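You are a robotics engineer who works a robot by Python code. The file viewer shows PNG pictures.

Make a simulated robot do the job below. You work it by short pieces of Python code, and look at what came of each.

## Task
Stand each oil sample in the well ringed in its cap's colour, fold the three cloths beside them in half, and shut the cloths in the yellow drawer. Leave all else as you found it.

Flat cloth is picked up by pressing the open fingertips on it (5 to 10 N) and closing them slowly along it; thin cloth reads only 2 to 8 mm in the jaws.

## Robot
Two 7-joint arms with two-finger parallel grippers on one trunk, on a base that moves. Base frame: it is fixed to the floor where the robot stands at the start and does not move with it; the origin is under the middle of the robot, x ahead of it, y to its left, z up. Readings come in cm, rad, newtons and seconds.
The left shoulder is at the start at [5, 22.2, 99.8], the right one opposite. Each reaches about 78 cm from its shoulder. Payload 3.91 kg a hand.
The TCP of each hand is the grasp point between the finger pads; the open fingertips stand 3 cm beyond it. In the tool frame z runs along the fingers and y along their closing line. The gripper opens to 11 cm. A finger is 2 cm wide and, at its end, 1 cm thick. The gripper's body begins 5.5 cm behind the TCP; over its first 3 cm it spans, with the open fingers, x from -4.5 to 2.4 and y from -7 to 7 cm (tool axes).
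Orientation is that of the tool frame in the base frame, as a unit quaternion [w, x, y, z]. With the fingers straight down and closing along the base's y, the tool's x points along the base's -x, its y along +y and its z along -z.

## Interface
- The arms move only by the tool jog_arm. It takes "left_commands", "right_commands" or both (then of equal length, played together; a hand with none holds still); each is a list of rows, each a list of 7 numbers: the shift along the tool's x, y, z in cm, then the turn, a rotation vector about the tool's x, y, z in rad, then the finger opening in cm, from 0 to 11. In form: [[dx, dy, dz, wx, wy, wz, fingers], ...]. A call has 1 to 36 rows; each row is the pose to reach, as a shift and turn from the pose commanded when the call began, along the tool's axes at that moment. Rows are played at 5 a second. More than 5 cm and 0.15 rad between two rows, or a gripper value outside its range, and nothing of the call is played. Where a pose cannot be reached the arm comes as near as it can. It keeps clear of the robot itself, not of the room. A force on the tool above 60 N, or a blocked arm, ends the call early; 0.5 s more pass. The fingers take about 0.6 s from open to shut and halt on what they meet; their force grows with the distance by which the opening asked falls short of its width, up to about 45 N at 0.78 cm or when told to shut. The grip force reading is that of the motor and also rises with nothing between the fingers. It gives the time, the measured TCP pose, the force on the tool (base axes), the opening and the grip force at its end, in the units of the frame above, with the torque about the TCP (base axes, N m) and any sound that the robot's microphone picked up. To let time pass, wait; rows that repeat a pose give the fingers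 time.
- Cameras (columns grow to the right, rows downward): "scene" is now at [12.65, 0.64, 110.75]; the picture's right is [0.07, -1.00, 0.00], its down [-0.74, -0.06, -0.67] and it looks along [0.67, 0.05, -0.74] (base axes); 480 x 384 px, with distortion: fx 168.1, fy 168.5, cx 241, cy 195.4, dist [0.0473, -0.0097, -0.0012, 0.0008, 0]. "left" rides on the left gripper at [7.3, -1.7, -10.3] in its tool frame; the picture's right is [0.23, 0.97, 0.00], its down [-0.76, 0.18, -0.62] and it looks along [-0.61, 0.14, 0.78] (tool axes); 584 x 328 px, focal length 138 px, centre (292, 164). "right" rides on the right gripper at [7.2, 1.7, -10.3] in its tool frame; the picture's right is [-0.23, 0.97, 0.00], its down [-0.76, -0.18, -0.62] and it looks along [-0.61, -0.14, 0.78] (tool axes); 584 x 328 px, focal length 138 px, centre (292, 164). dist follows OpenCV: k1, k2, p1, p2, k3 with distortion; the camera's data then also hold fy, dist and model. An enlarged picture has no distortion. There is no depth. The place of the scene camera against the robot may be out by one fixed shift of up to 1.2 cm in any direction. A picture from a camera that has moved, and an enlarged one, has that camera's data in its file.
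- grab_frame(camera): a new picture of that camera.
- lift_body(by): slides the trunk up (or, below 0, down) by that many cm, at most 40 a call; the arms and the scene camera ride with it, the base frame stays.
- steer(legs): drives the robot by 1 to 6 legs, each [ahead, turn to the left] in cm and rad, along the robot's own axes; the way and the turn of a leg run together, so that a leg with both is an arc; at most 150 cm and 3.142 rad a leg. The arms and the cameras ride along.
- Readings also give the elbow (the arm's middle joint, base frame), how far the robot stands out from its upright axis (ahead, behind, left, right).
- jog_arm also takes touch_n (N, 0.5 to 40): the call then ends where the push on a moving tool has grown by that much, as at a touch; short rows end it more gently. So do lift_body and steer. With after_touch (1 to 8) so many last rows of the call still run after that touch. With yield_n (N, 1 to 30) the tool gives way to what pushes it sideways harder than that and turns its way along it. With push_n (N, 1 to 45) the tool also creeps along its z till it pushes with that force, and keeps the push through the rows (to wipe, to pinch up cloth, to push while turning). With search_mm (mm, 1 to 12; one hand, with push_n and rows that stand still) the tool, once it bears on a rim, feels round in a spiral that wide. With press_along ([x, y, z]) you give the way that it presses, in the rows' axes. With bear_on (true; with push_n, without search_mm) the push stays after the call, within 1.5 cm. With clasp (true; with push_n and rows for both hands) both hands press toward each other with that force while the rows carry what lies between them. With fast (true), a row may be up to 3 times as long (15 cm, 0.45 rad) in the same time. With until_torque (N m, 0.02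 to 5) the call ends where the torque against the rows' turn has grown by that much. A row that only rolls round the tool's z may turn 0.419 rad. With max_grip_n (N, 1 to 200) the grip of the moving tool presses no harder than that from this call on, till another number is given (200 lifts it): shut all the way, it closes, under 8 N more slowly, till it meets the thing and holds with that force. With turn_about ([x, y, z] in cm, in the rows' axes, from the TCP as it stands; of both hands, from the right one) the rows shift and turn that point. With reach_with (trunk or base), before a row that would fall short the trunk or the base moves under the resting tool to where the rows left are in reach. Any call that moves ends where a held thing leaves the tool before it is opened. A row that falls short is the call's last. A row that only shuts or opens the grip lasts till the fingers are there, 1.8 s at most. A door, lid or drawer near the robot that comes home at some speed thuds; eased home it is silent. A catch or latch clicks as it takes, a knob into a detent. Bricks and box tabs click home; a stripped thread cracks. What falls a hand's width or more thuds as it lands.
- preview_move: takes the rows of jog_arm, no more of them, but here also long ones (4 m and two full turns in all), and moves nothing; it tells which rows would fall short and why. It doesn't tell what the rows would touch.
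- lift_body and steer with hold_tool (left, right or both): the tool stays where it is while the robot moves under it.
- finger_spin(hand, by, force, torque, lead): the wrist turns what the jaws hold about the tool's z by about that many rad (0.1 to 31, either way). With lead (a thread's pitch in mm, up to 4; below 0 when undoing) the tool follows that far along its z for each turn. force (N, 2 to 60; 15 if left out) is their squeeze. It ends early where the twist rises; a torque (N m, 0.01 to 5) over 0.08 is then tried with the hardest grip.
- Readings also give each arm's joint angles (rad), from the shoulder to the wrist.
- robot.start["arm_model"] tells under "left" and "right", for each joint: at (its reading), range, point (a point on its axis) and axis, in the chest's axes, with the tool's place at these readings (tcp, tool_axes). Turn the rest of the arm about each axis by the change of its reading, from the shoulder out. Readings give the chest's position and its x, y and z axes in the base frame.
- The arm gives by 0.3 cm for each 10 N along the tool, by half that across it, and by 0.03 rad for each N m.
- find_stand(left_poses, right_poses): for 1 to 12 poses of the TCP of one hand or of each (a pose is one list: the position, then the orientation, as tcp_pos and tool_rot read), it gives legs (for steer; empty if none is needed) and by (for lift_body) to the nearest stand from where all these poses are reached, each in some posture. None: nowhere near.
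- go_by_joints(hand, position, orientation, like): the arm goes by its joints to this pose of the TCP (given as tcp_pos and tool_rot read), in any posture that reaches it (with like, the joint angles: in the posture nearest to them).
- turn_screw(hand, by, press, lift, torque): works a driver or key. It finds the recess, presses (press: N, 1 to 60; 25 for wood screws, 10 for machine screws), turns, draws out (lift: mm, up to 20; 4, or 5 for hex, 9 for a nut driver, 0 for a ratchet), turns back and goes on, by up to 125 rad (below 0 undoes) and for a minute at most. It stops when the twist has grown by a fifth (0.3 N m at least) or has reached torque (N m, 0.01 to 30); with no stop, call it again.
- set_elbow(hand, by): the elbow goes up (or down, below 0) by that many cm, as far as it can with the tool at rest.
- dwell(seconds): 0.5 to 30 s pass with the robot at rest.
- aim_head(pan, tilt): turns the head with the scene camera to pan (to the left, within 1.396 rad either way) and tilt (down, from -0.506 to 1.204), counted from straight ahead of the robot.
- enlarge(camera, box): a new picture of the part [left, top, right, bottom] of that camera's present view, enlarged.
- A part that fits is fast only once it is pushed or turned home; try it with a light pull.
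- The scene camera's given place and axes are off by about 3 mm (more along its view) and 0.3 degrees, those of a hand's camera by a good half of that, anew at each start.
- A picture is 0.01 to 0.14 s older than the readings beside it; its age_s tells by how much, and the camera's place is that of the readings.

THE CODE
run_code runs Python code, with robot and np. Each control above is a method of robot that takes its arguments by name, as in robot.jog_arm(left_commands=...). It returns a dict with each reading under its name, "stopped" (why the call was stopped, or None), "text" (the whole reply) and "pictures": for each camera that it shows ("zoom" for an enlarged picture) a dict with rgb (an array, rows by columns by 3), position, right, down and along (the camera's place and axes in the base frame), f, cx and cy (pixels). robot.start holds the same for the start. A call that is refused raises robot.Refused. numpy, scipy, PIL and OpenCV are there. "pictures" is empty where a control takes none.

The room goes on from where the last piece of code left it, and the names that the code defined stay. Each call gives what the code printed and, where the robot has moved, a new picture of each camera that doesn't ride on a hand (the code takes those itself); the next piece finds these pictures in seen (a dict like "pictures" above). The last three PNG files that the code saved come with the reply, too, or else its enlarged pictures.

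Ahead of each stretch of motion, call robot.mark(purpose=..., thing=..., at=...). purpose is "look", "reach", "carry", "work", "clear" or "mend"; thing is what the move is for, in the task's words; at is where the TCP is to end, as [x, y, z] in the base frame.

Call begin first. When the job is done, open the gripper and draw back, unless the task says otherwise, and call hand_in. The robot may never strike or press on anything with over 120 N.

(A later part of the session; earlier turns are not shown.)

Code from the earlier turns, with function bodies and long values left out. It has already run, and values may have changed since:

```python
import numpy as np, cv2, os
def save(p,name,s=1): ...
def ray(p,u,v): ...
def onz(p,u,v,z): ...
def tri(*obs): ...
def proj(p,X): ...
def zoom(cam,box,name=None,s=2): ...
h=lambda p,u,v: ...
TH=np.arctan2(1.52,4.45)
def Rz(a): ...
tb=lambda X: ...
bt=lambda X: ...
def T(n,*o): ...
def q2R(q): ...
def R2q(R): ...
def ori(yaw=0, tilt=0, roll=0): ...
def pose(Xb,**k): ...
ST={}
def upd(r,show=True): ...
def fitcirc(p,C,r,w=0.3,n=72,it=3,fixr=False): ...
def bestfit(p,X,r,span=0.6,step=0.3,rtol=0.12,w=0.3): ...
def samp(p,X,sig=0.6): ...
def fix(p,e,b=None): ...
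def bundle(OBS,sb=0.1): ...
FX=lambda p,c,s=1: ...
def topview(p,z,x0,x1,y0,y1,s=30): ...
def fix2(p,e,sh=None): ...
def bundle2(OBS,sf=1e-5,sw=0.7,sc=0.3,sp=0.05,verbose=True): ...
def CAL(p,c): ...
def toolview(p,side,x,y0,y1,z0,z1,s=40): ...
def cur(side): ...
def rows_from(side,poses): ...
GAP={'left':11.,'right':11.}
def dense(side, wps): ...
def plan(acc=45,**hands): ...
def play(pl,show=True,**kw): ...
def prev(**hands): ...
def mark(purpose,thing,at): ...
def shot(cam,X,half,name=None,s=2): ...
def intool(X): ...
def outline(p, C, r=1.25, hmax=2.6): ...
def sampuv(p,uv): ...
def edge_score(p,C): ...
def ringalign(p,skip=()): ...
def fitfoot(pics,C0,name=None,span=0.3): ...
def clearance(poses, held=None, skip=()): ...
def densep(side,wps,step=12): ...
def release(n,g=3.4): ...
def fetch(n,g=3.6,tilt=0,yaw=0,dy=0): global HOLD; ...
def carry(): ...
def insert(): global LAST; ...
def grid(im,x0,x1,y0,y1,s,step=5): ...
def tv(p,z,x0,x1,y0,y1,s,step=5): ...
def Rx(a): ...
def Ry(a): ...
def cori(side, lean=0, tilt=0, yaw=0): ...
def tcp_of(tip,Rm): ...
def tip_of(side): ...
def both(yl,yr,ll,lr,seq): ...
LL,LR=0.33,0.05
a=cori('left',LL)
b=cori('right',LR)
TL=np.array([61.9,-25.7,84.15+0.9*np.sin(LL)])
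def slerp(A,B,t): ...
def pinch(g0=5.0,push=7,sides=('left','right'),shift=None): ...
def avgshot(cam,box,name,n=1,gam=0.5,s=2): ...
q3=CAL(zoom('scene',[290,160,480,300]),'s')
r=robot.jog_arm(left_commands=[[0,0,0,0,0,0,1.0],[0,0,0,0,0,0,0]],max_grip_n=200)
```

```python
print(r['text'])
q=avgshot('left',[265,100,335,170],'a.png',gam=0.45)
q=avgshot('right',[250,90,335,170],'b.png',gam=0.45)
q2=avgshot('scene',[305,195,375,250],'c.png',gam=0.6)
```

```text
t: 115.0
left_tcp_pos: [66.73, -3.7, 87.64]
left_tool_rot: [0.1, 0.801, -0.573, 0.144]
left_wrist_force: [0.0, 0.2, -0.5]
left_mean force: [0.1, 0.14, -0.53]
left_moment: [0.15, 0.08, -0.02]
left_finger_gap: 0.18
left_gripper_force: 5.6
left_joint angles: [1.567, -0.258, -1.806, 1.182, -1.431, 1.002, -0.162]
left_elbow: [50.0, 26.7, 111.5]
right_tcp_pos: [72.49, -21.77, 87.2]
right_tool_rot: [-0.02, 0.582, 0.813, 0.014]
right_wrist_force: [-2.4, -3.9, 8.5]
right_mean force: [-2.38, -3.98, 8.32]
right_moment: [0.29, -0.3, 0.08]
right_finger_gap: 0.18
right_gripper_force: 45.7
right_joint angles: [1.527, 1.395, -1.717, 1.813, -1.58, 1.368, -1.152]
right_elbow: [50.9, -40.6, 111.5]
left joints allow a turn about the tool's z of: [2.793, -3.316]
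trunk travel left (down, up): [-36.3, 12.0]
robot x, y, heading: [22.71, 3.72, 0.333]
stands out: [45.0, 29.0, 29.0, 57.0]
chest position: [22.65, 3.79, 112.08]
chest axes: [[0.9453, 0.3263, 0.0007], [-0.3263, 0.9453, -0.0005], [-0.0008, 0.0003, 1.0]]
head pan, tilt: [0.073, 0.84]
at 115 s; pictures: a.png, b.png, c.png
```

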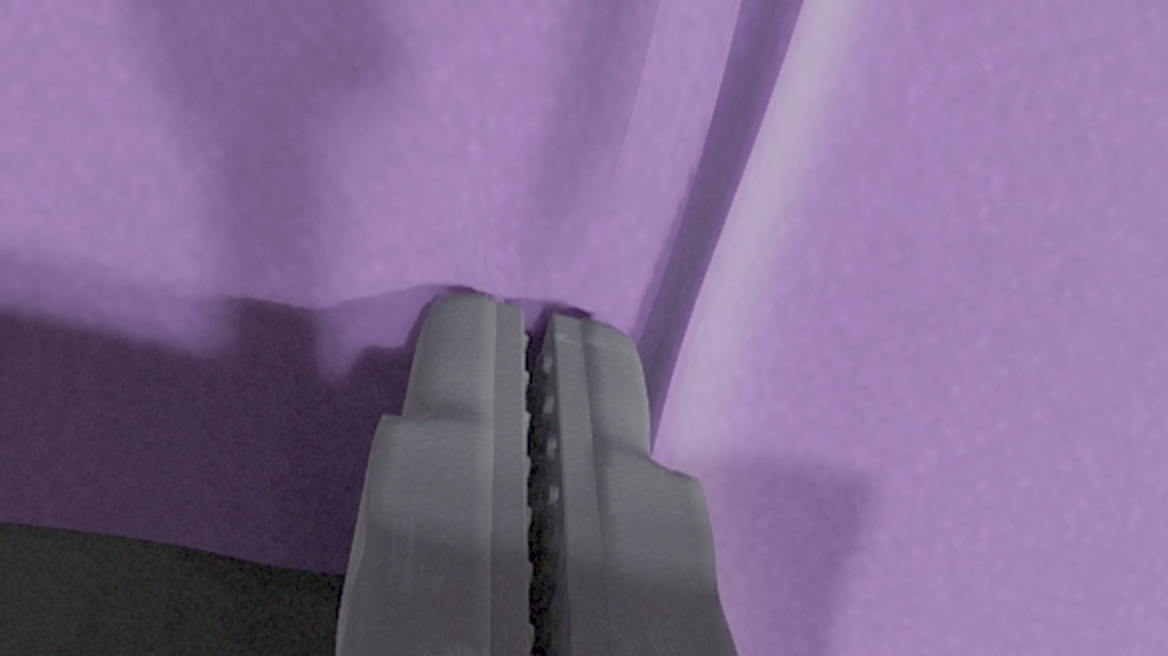

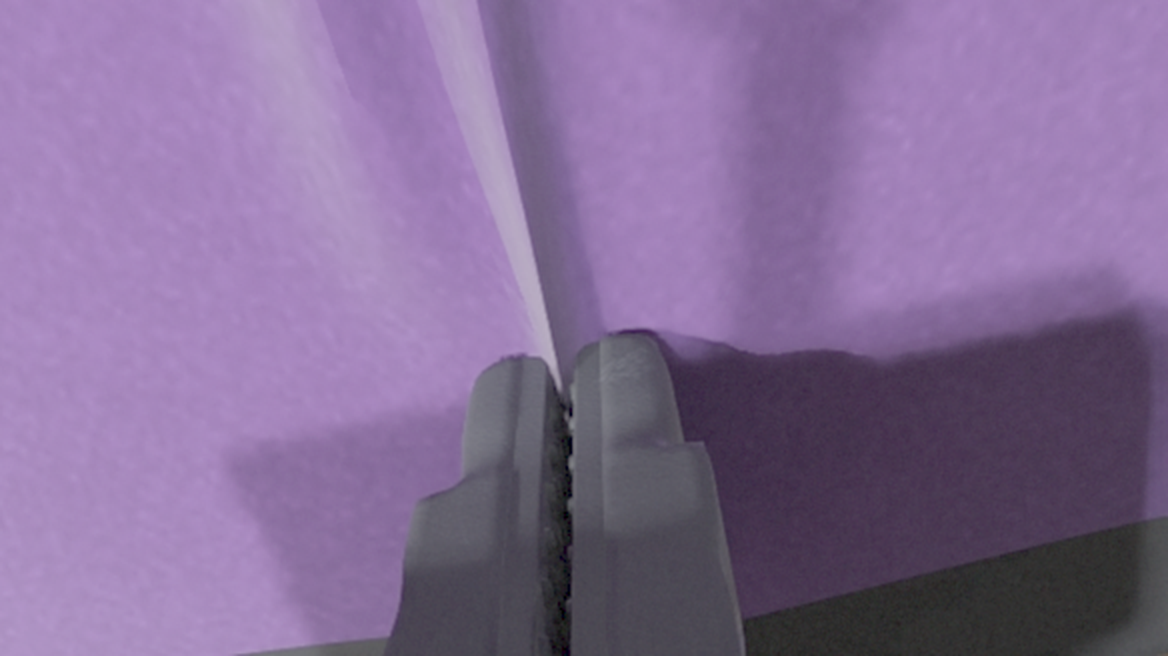

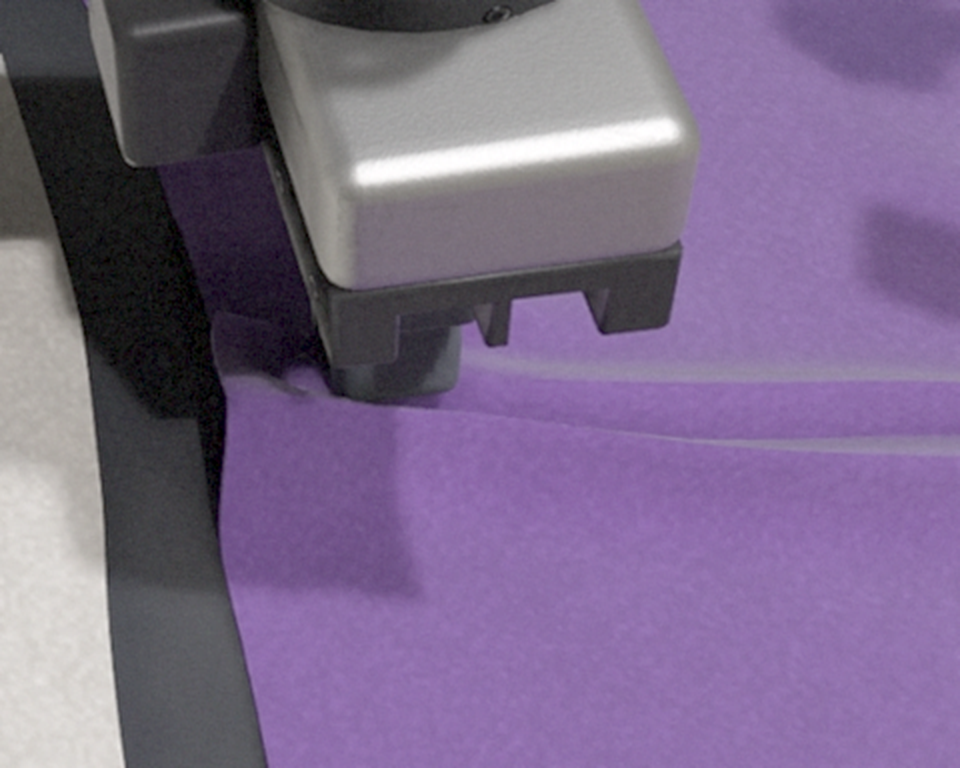

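```python
GAP['left']=GAP['right']=0
pL,RL=cur('left'); pR,RR=cur('right')
mark('work','purple cloth',pL+[0,0,3])
r=play(plan(left=[(pL+[0,0,2.8],a,0,0,6)],right=[(pR+[0,0,3],b,0,0,6)]))
q=avgshot('left',[235,60,375,190],'a.png',gam=0.6)
q2=avgshot('scene',[300,170,450,280],'b.png',gam=0.6)
```

```text
t 116.0 rows 3 stopped: None {"left joints allow a turn about the tool's z of": [2.793, -3.316], "right joints allow a turn about the tool's z of": [4.014, -1.745]}
  left [ 61.89 -24.97  89.8 ] err [-0.06  0.1  -0.64] 0.021 F [0.7, 0.8, -2.4] gap 0.18 grip 5.4 elbow [ 55.78   8.63 112.8 ]
  right [ 61.55 -44.05  89.89] err [-0.02 -0.02 -0.31] 0.002 F [-2.2, -0.3, -1.0] gap 0.18 grip 45.0 elbow [ 34.7  -54.97 111.8 ]
at 116 s; pictures: scene, a.png, b.png
```

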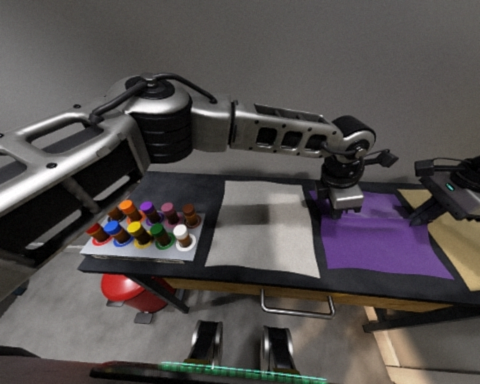

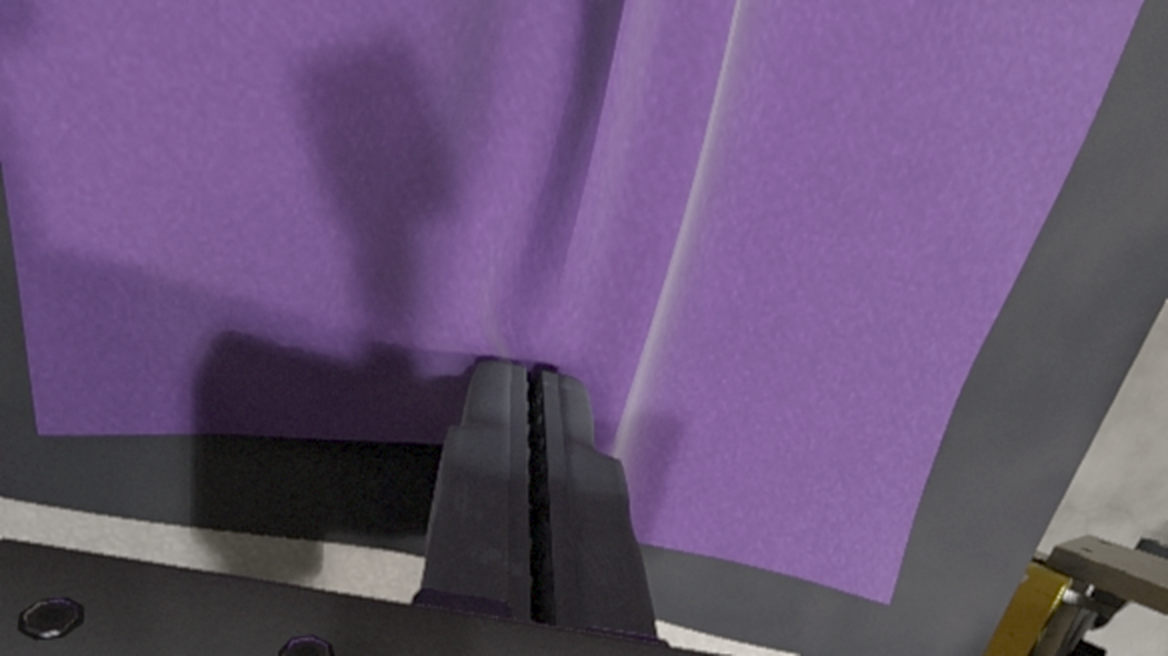

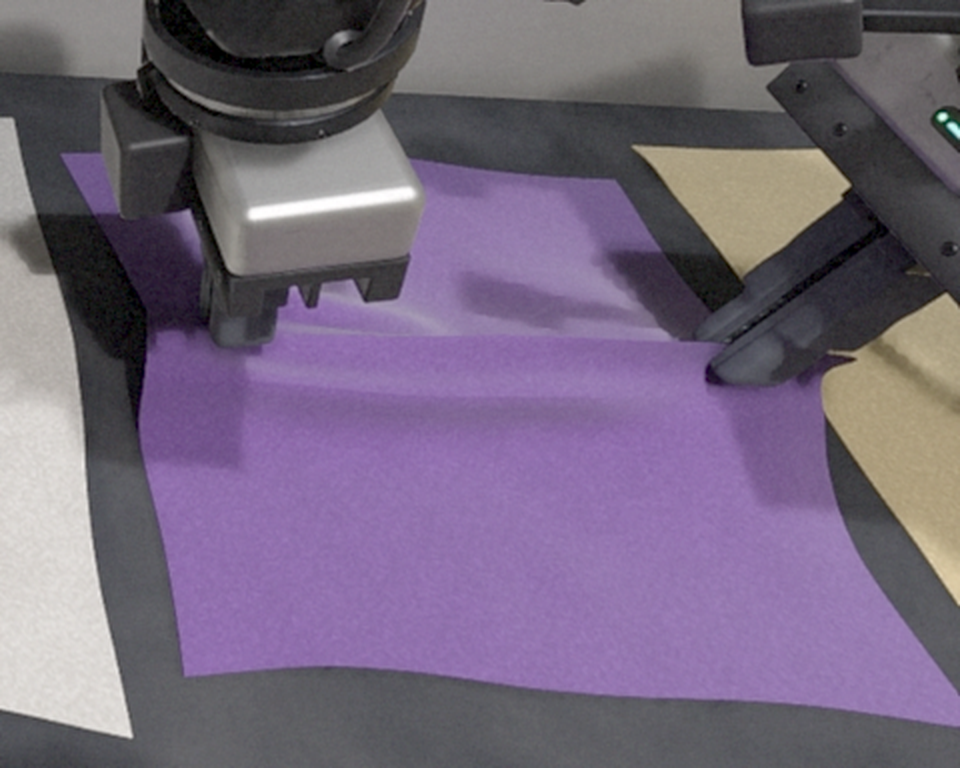

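```python
tl=tip_of('left'); tr=tip_of('right')
mark('work','purple cloth',tcp_of([64,tl[1],98],a))
r=play(plan(left=[(tcp_of([tl[0],tl[1],94],a),a,0,3,10),(tcp_of([64,tl[1],98.2],a),a,0,0,8)],right=[(tcp_of([tr[0],tr[1],93.8],b),b,0,3,10),(tcp_of([64,tr[1],98],b),b,0,0,8)]))
q=avgshot('left',[150,0,450,200],'a.png',gam=0.6)
q=avgshot('right',[140,0,440,200],'c.png',gam=0.6)
q2=avgshot('scene',[290,130,480,290],'b.png',gam=0.6)
```

```text
t 118.1 rows 8 stopped: None {"left joints allow a turn about the tool's z of": [2.618, -3.491], "right joints allow a turn about the tool's z of": [4.189, -1.745]}
  left [ 63.97 -24.92 100.96] err [-0.03 -0.02 -0.08] 0.003 F [-0.1, -0.4, -0.1] gap 0.18 grip 5.9 elbow [ 55.18   8.73 117.9 ]
  right [ 64.03 -44.07 100.97] err [ 0.03 -0.03 -0.03] 0.002 F [-2.4, -2.0, -0.6] gap 0.18 grip 45.4 elbow [ 37.39 -54.19 113.7 ]
at 119 s; pictures: scene, a.png, c.png, b.png
```

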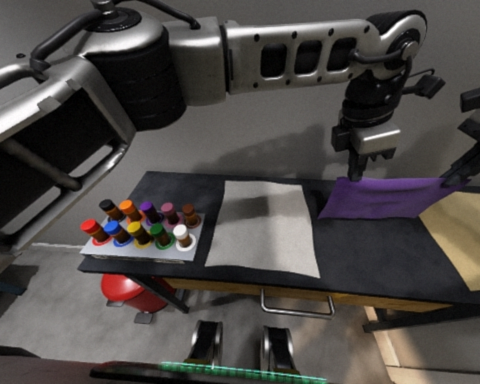

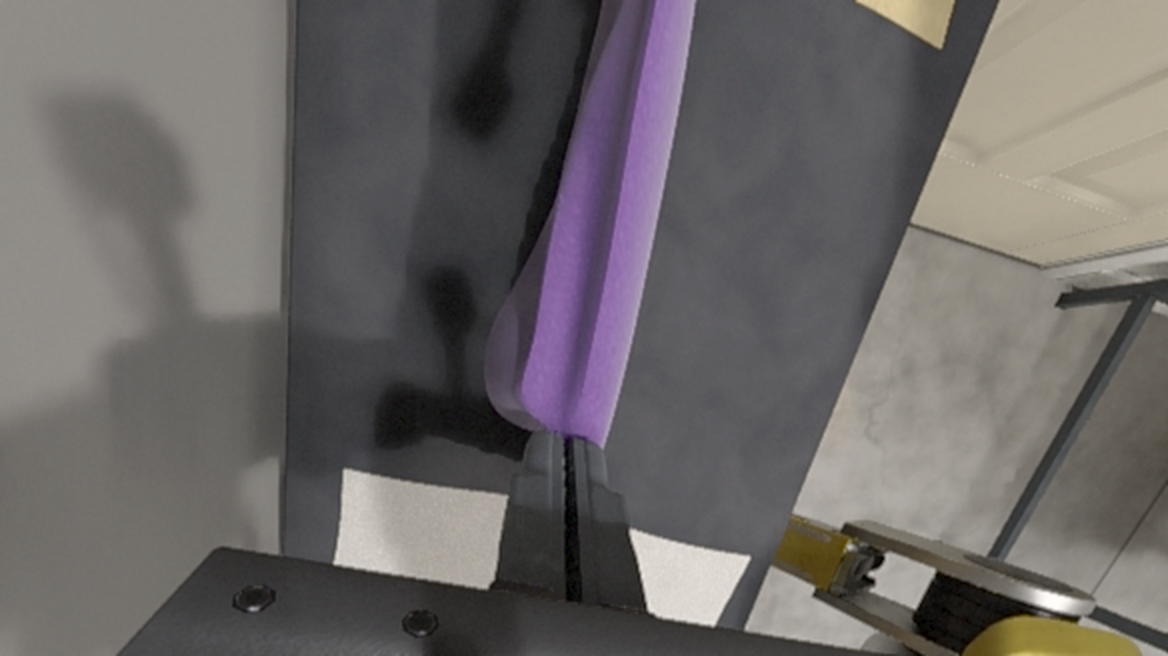

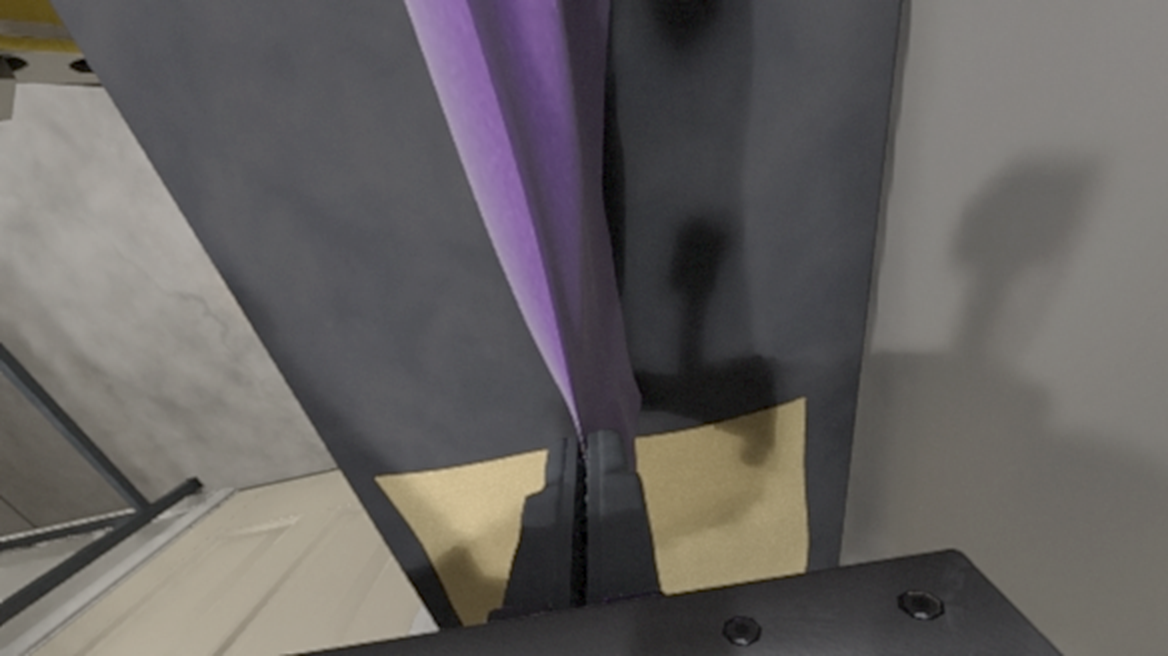

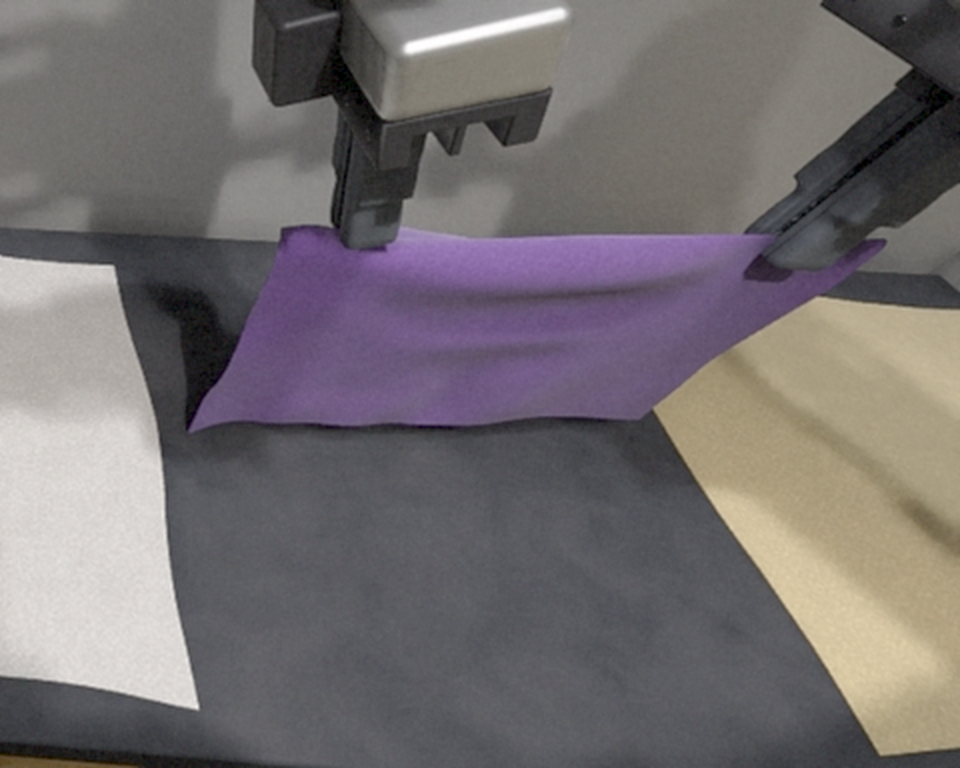

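```python
def laypath(side,lean,y,pts,g=0):
    out=[]
    for x,z,tilt,bl,v in pts:
        Rm=cori(side,lean,tilt); out.append((tcp_of([x,y,z+0.6*np.sin(lean)],Rm),Rm,g,bl,v))
    return out
pts=[(60.8,96.9,0.08,2,8),(51.5,87.6,0.4,2,9),(50.3,85.6,0.45,0,6)]
pl=plan(left=laypath('left',LL,tl[1],pts),right=laypath('right',LR,tr[1],pts))
r=prev(**pl)
if 'every row is in reach' in r['text']:
    mark('work','purple cloth',pl['left'][-1][0]); r=play(pl)
    q=avgshot('left',[100,0,400,200],'a.png',gam=0.6)
    q=avgshot('right',[190,0,490,200],'c.png',gam=0.6)
    q2=avgshot('scene',[290,170,480,320],'b.png',gam=0.6)
```

```text
every row is in reach
t 123.1 rows 13 stopped: None {"left joints allow a turn about the tool's z of": [3.665, -2.967], "right joints allow a turn about the tool's z of": [4.538, -1.92]}
  left [ 49.08 -24.91  88.32] err [ 0.02 -0.   -0.03] 0.003 F [2.6, 1.2, 0.8] gap 0.18 grip 5.6 elbow [ 54.11   4.98 114.9 ]
  right [ 48.99 -44.05  88.31] err [-0.01 -0.   -0.02] 0.006 F [-0.8, -4.3, -1.6] gap 0.18 grip 44.9 elbow [ 13.37 -52.12 111.2 ]
at 123 s; pictures: scene, a.png, c.png, b.png
```

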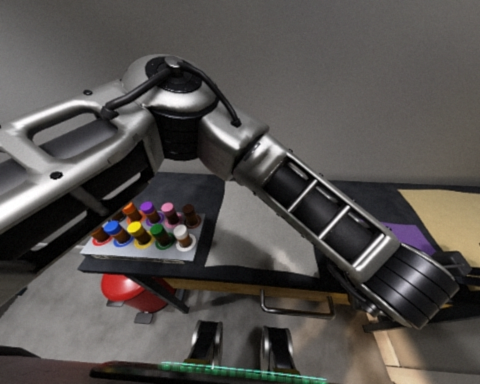

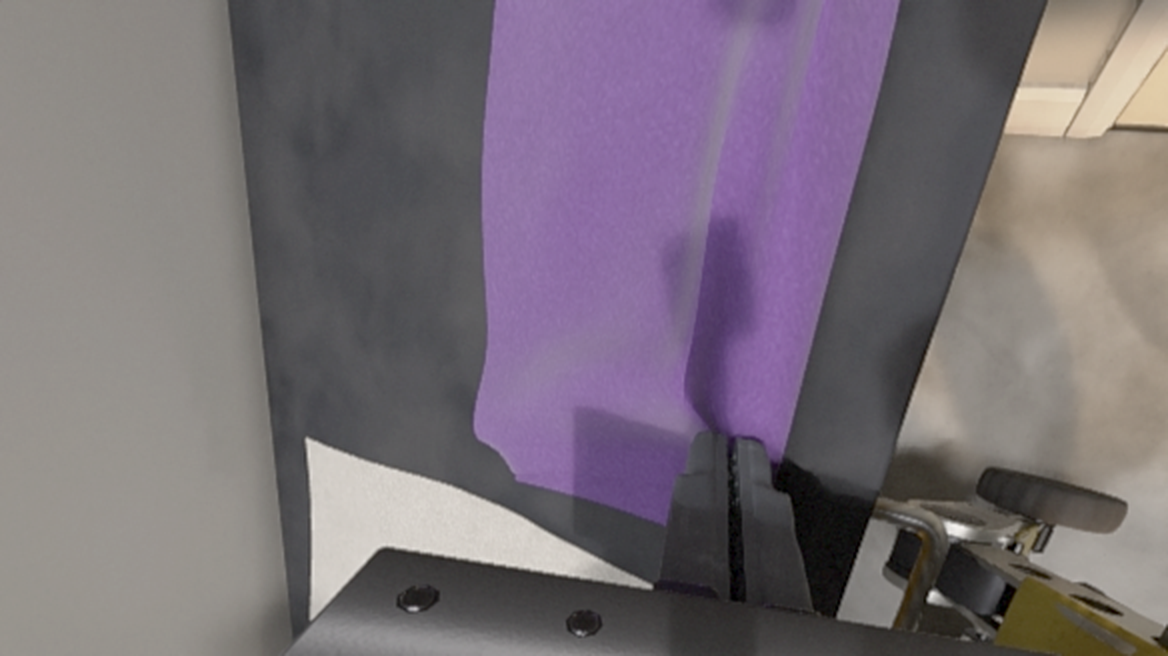

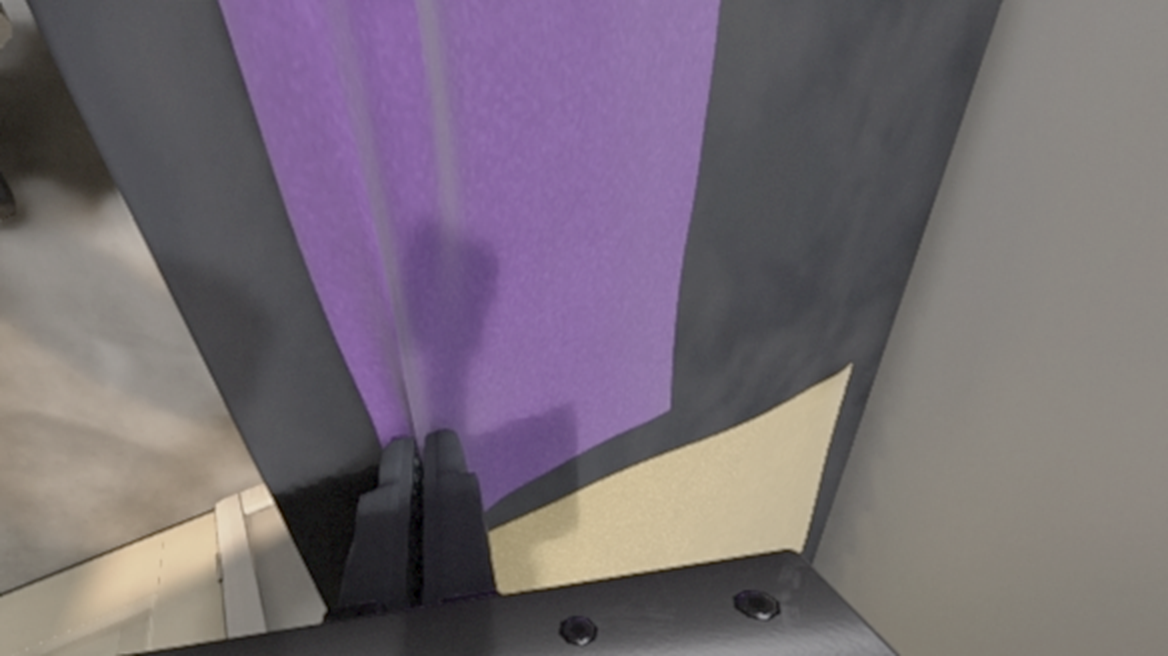

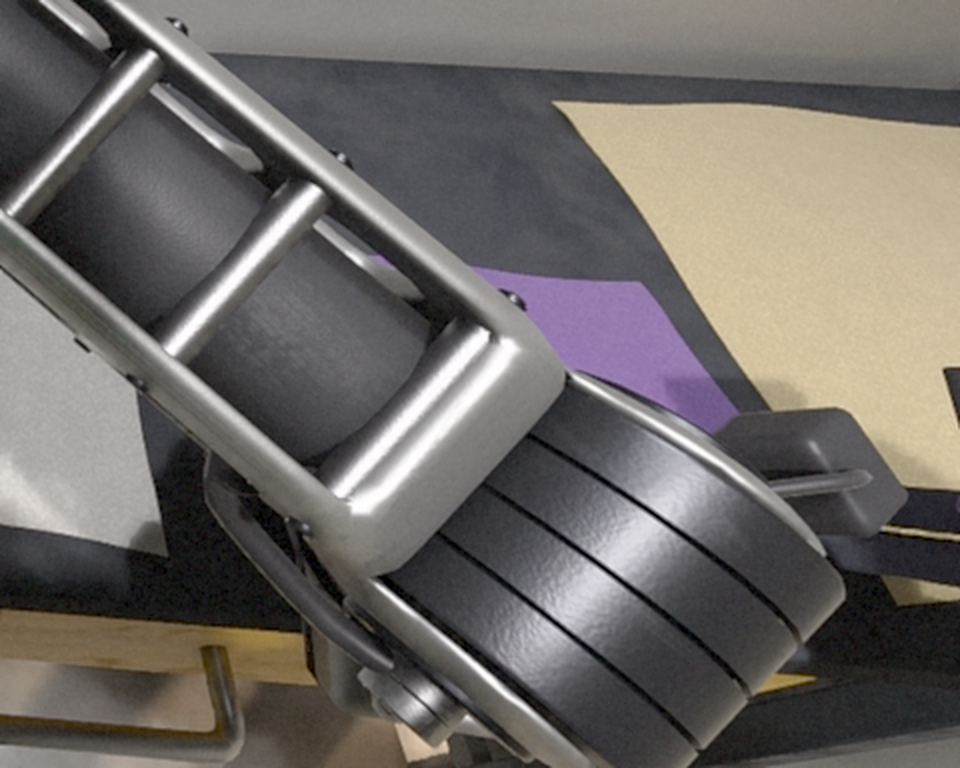

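```python
def gam(p,g=0.65):
    q=dict(p); q['rgb']=(255*(p['rgb']/255.)**g).astype(np.uint8); return q
ql=gam(CAL(zoom('left',[150,0,400,170]),'l')); qr=gam(CAL(zoom('right',[190,0,440,170]),'r'))
save(np.concatenate([tv(ql,84.3,44,68,-36,-18,35,2),tv(qr,84.3,44,68,-52,-34,35,2)],1),'top.png')
shot('left',[61,-24,84.3],4,'a.png')
```

```text
at 123 s; pictures: top.png, a.png
```

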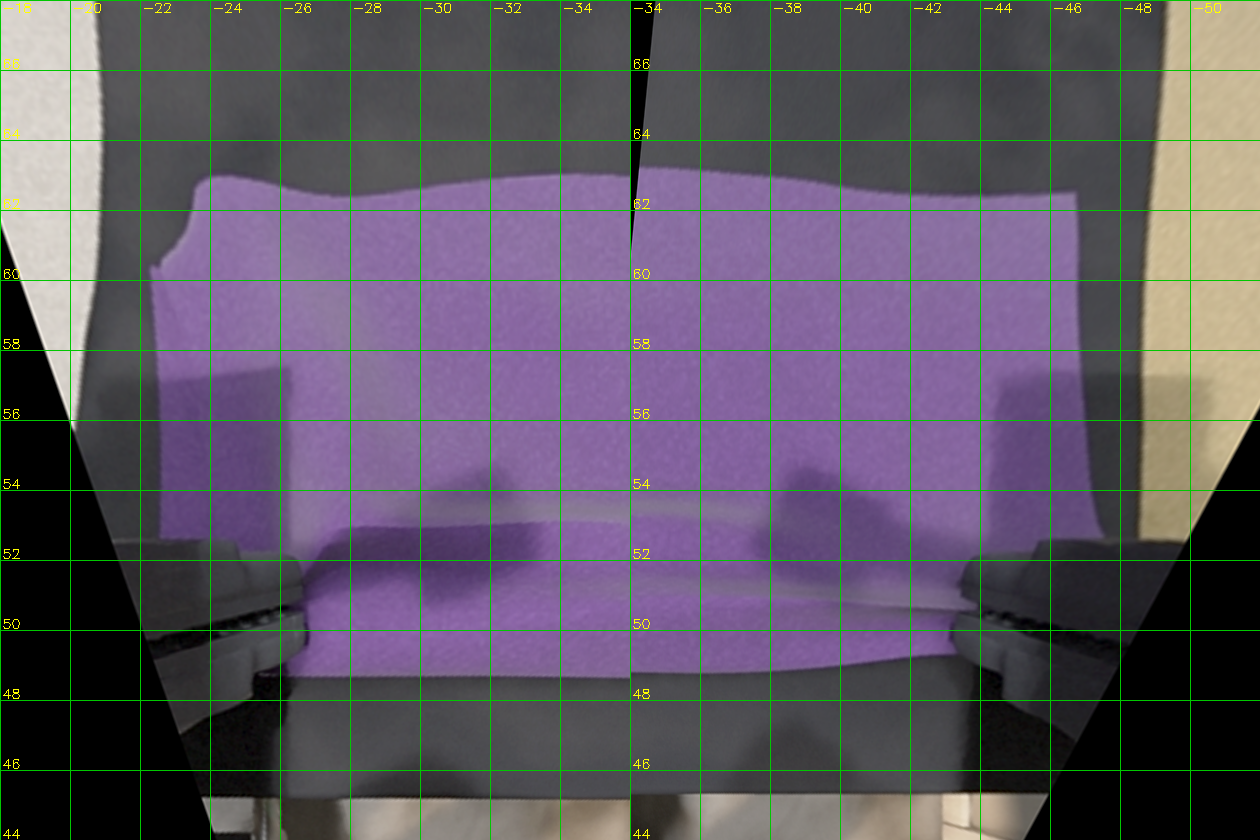

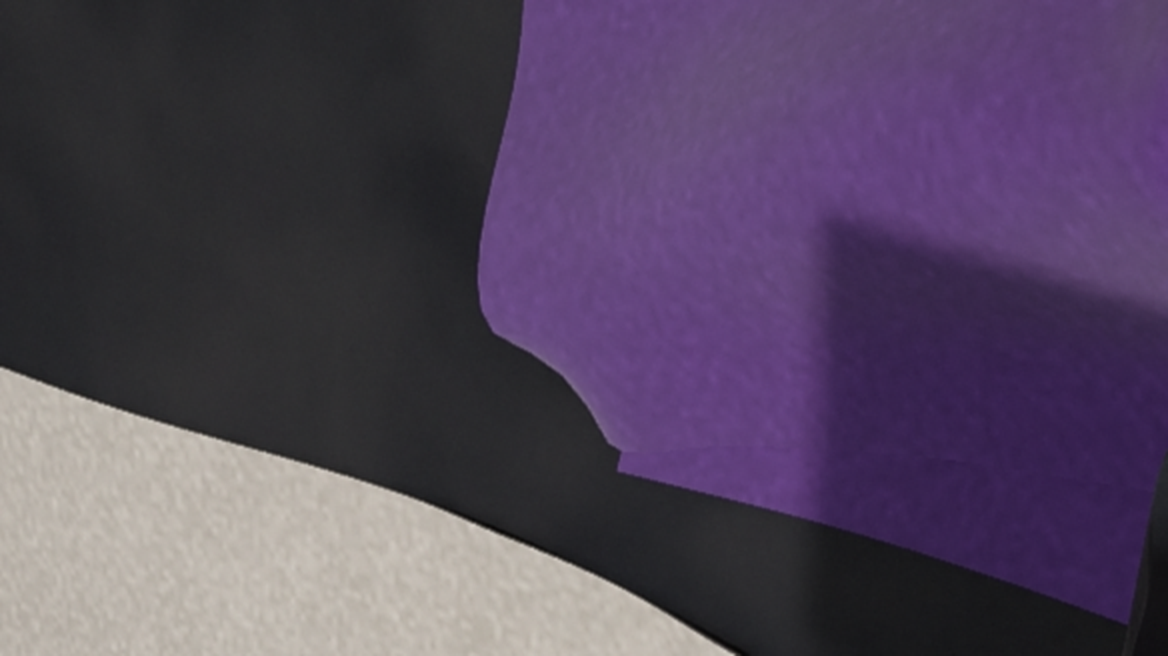

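```python
FL=CAL(robot.grab_frame(camera='left')['pictures']['left'],'l'); save(gam(FL),'a.png',2)
FR=CAL(robot.grab_frame(camera='right')['pictures']['right'],'r'); save(gam(FR),'b.png',2)
def letgo(leans,x,ys,z,tilt,end,g=2.4):
    W={}
    for s in ('left','right'):
        R1=cori(s,leans[s],tilt); y=ys[s]; z0=z+0.6*np.sin(leans[s])
        W[s]=[(tcp_of([x-0.3,y,z0+0.3],R1),R1,g,0.3,5),(tcp_of([x-1.8,y,z0+2.6],R1),R1,g+0.6,2,10),end[s]]
    return plan(**W)
eL=cori('left',0.25,0.1); eR=cori('right',0.1,0.1)
pl=letgo({'left':LL,'right':LR},50.3,{'left':tl[1],'right':tr[1]},85.6,0.45,
   {'left':(tcp_of([56,-14,97],eL),eL,5.0,0,18),'right':(tcp_of([56,-35,97],eR),eR,5.0,0,18)})
r=prev(**pl)
if 'every row is in reach' in r['text']:
    mark('clear','purple cloth',pl['left'][-1][0]); r=play(pl)
    q2=avgshot('scene',[290,170,480,320],'c.png',gam=0.6)
```

```text
every row is in reach
t 125.5 rows 10 stopped: None {"left joints allow a turn about the tool's z of": [3.142, -2.793], "right joints allow a turn about the tool's z of": [3.665, -2.094]}
  left [ 55.71 -13.22  99.91] err [-0.    0.04  0.02] 0.009 F [-0.5, -0.7, -1.5] gap 4.88 grip 0.0 elbow [ 56.91  20.29 118.  ]
  right [ 55.69 -35.33 100.  ] err [-0.01 -0.03  0.03] 0.008 F [-1.0, -2.3, -1.3] gap 4.88 grip 0.0 elbow [ 32.19 -55.48 113.1 ]
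at 126 s; pictures: scene, a.png, b.png, c.png
```

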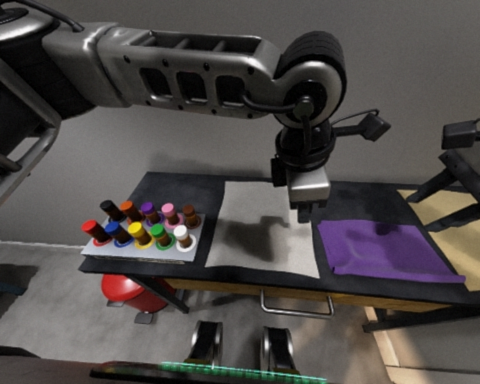

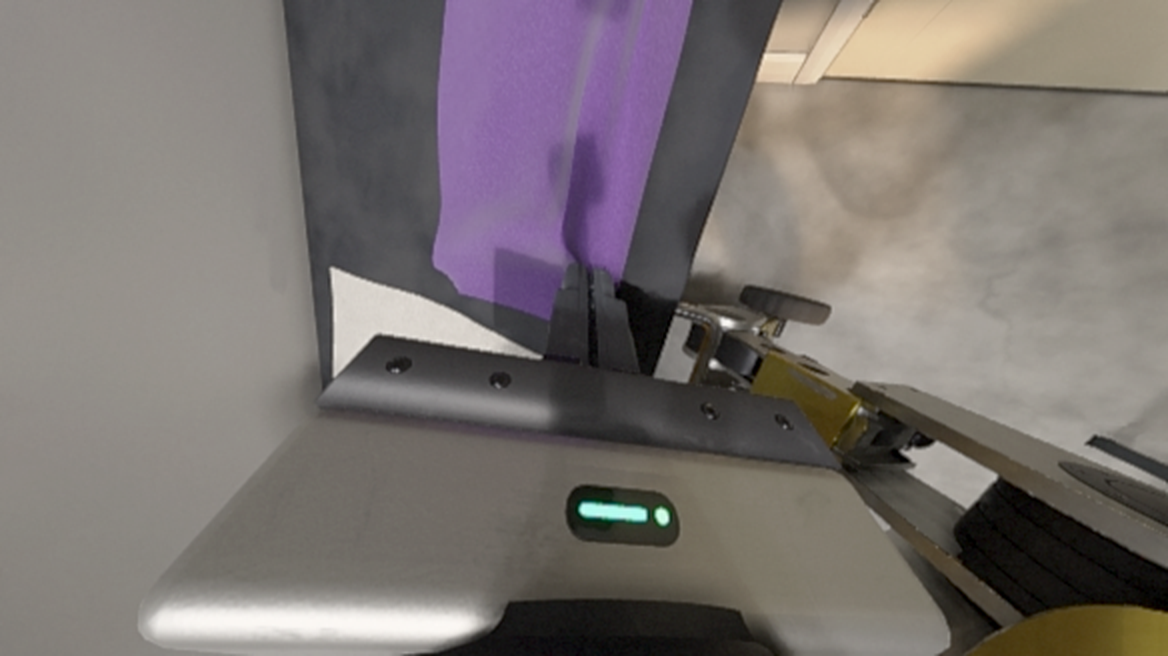

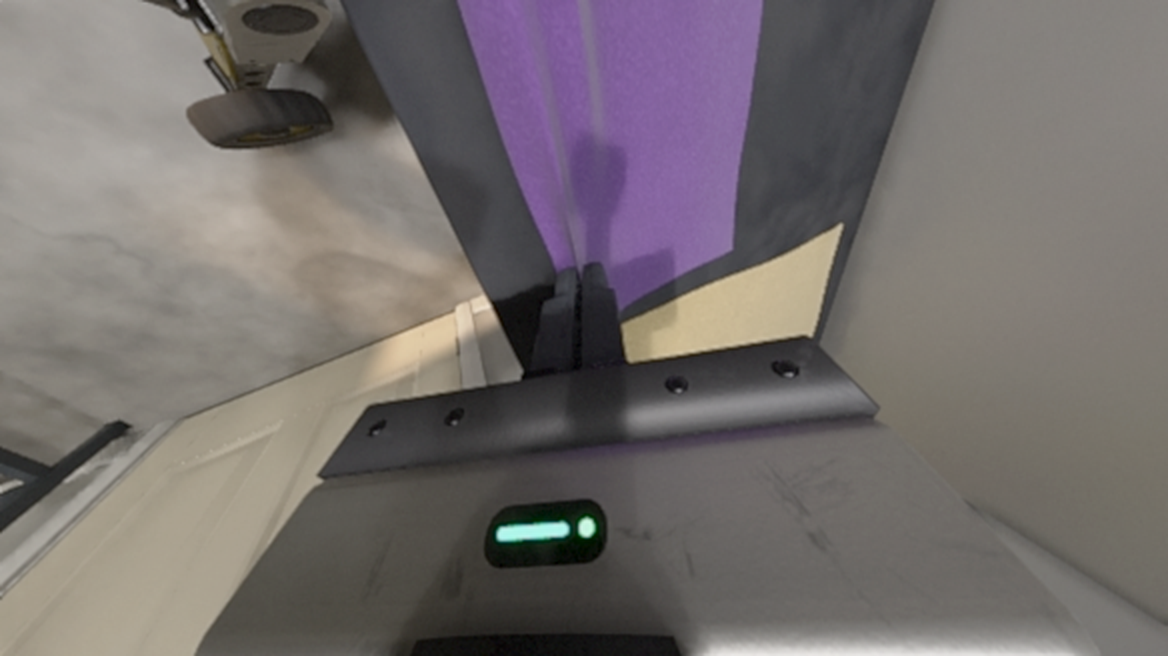

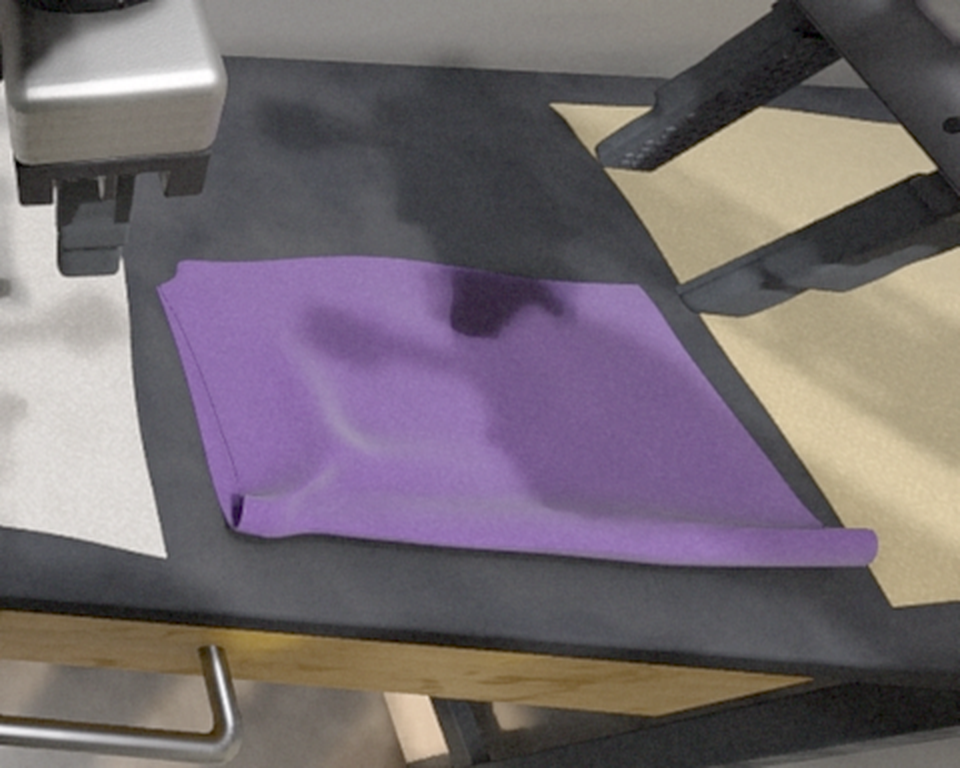

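```python
qs=gam(CAL(zoom('scene',[300,190,480,310]),'s'))
ql=gam(CAL(robot.grab_frame(camera='left')['pictures']['left'],'l'))
qr=gam(shot('right',[55,-36,85],17))
save(np.concatenate([tv(qs,84.3,44,68,-52,-18,20,2),tv(qr,84.3,44,68,-52,-18,20,2)],1),'top.png')
save(qr,'a.png',2)
qc=avgshot('scene',[330,80,480,200],'b.png',gam=0.6)
```

```text
at 126 s; pictures: top.png, a.png, b.png
```

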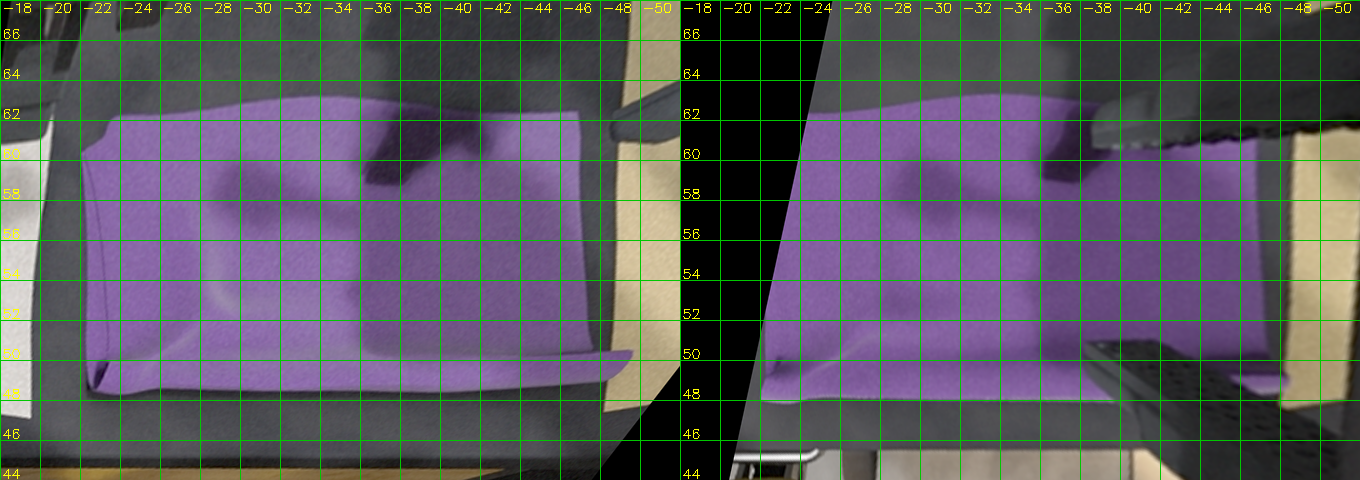

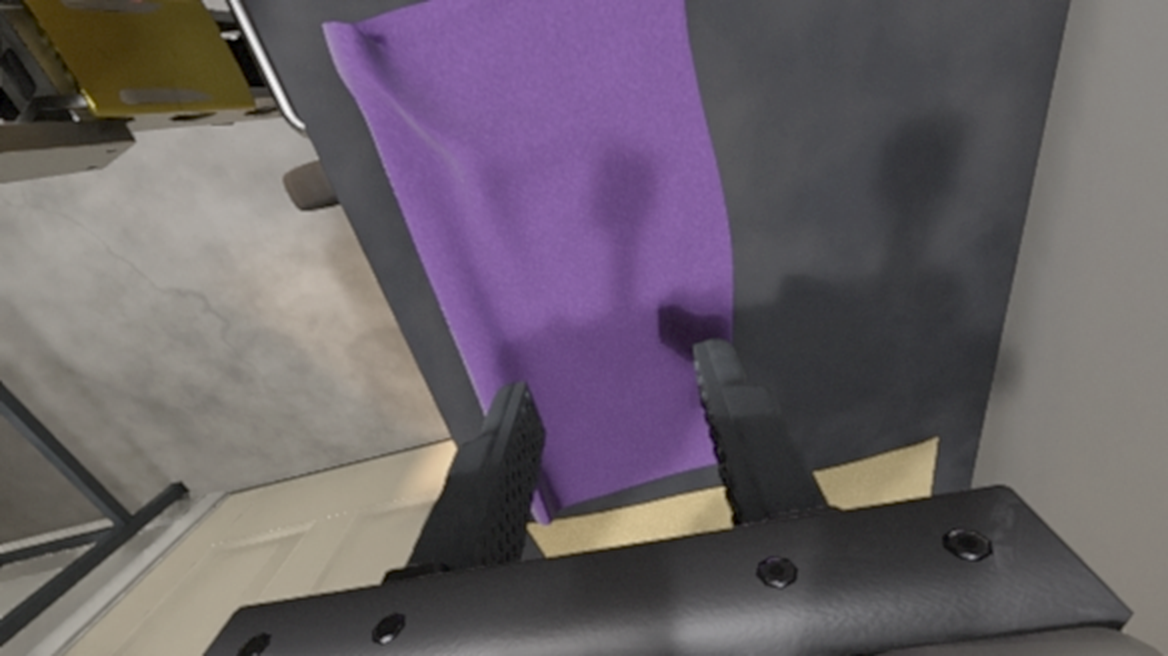

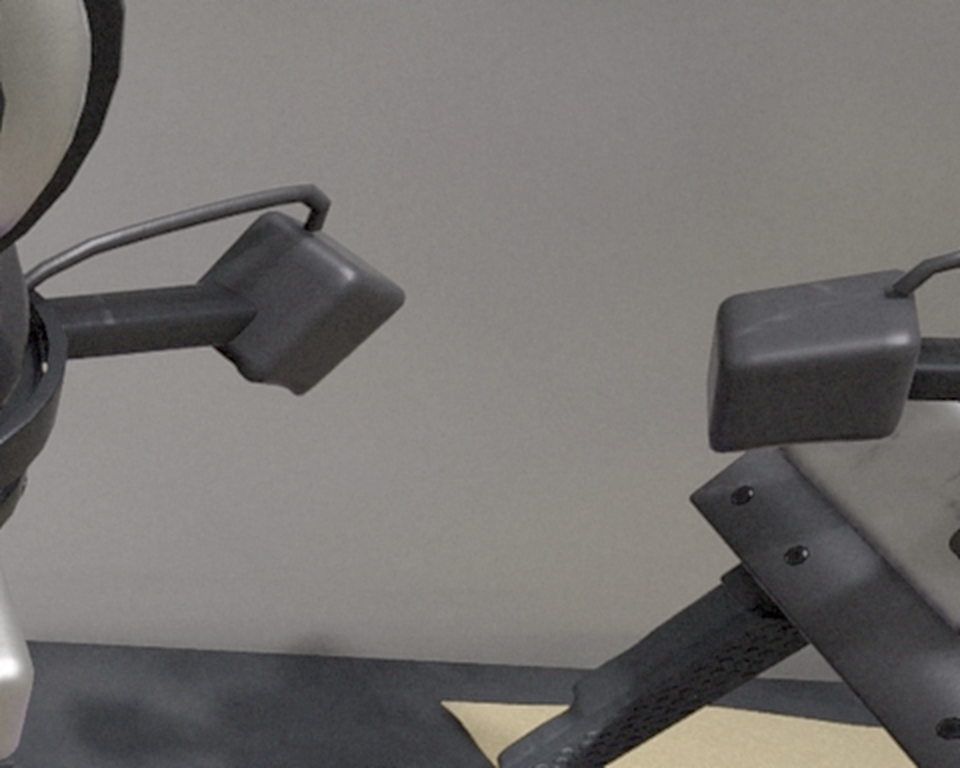

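```python
def basepose():
    x,y,hd=ST['robot x, y, heading']; p=tb([x,y,0]); return np.array([p[0],p[1],hd-TH])
mark('reach','white cloth',[61.9,3,87.2])
r=upd(robot.steer(legs=[[-14,0]])); print(basepose())
for ll,lr in [(0.0,0.0),(0.03,0.06),(0.05,0.12)]:
    seq=[(58,96,0,5),(61.9,84.3,0,5),(61.9,99,0,0),(64,98,0,0),(57,90,0.2,0),(50.3,85.6,0.45,0),(48,88,0.45,2)]
    prev(**both(2.7,-18.5,ll,lr,seq))
q=CAL(zoom('scene',[170,130,420,300],'a.png'),'s')
save(tv(q,84.15,42,82,-50,14,20,2),'top.png')
```

```text
t 127.1 stopped: None
left bench [ 41.88 -13.26  99.89] F [0.1, 0.5, -0.5] gap 4.88 grip 0.1 elbow [ 43.16  20.24 117.9 ] q [ 1.76  0.13 -1.54  1.87 -1.52  1.33  0.17]
right bench [ 41.91 -35.39  99.96] F [0.5, -1.0, -0.6] gap 4.88 grip 0.1 elbow [ 18.44 -55.54 113.1 ] q [ 1.7   1.49 -1.45  2.24 -1.41  1.62 -0.8 ]
[ 8.93 -4.03  0.  ]
every row is in reach
every row is in reach
every row is in reach
at 127 s; pictures: scene, a.png, top.png
```

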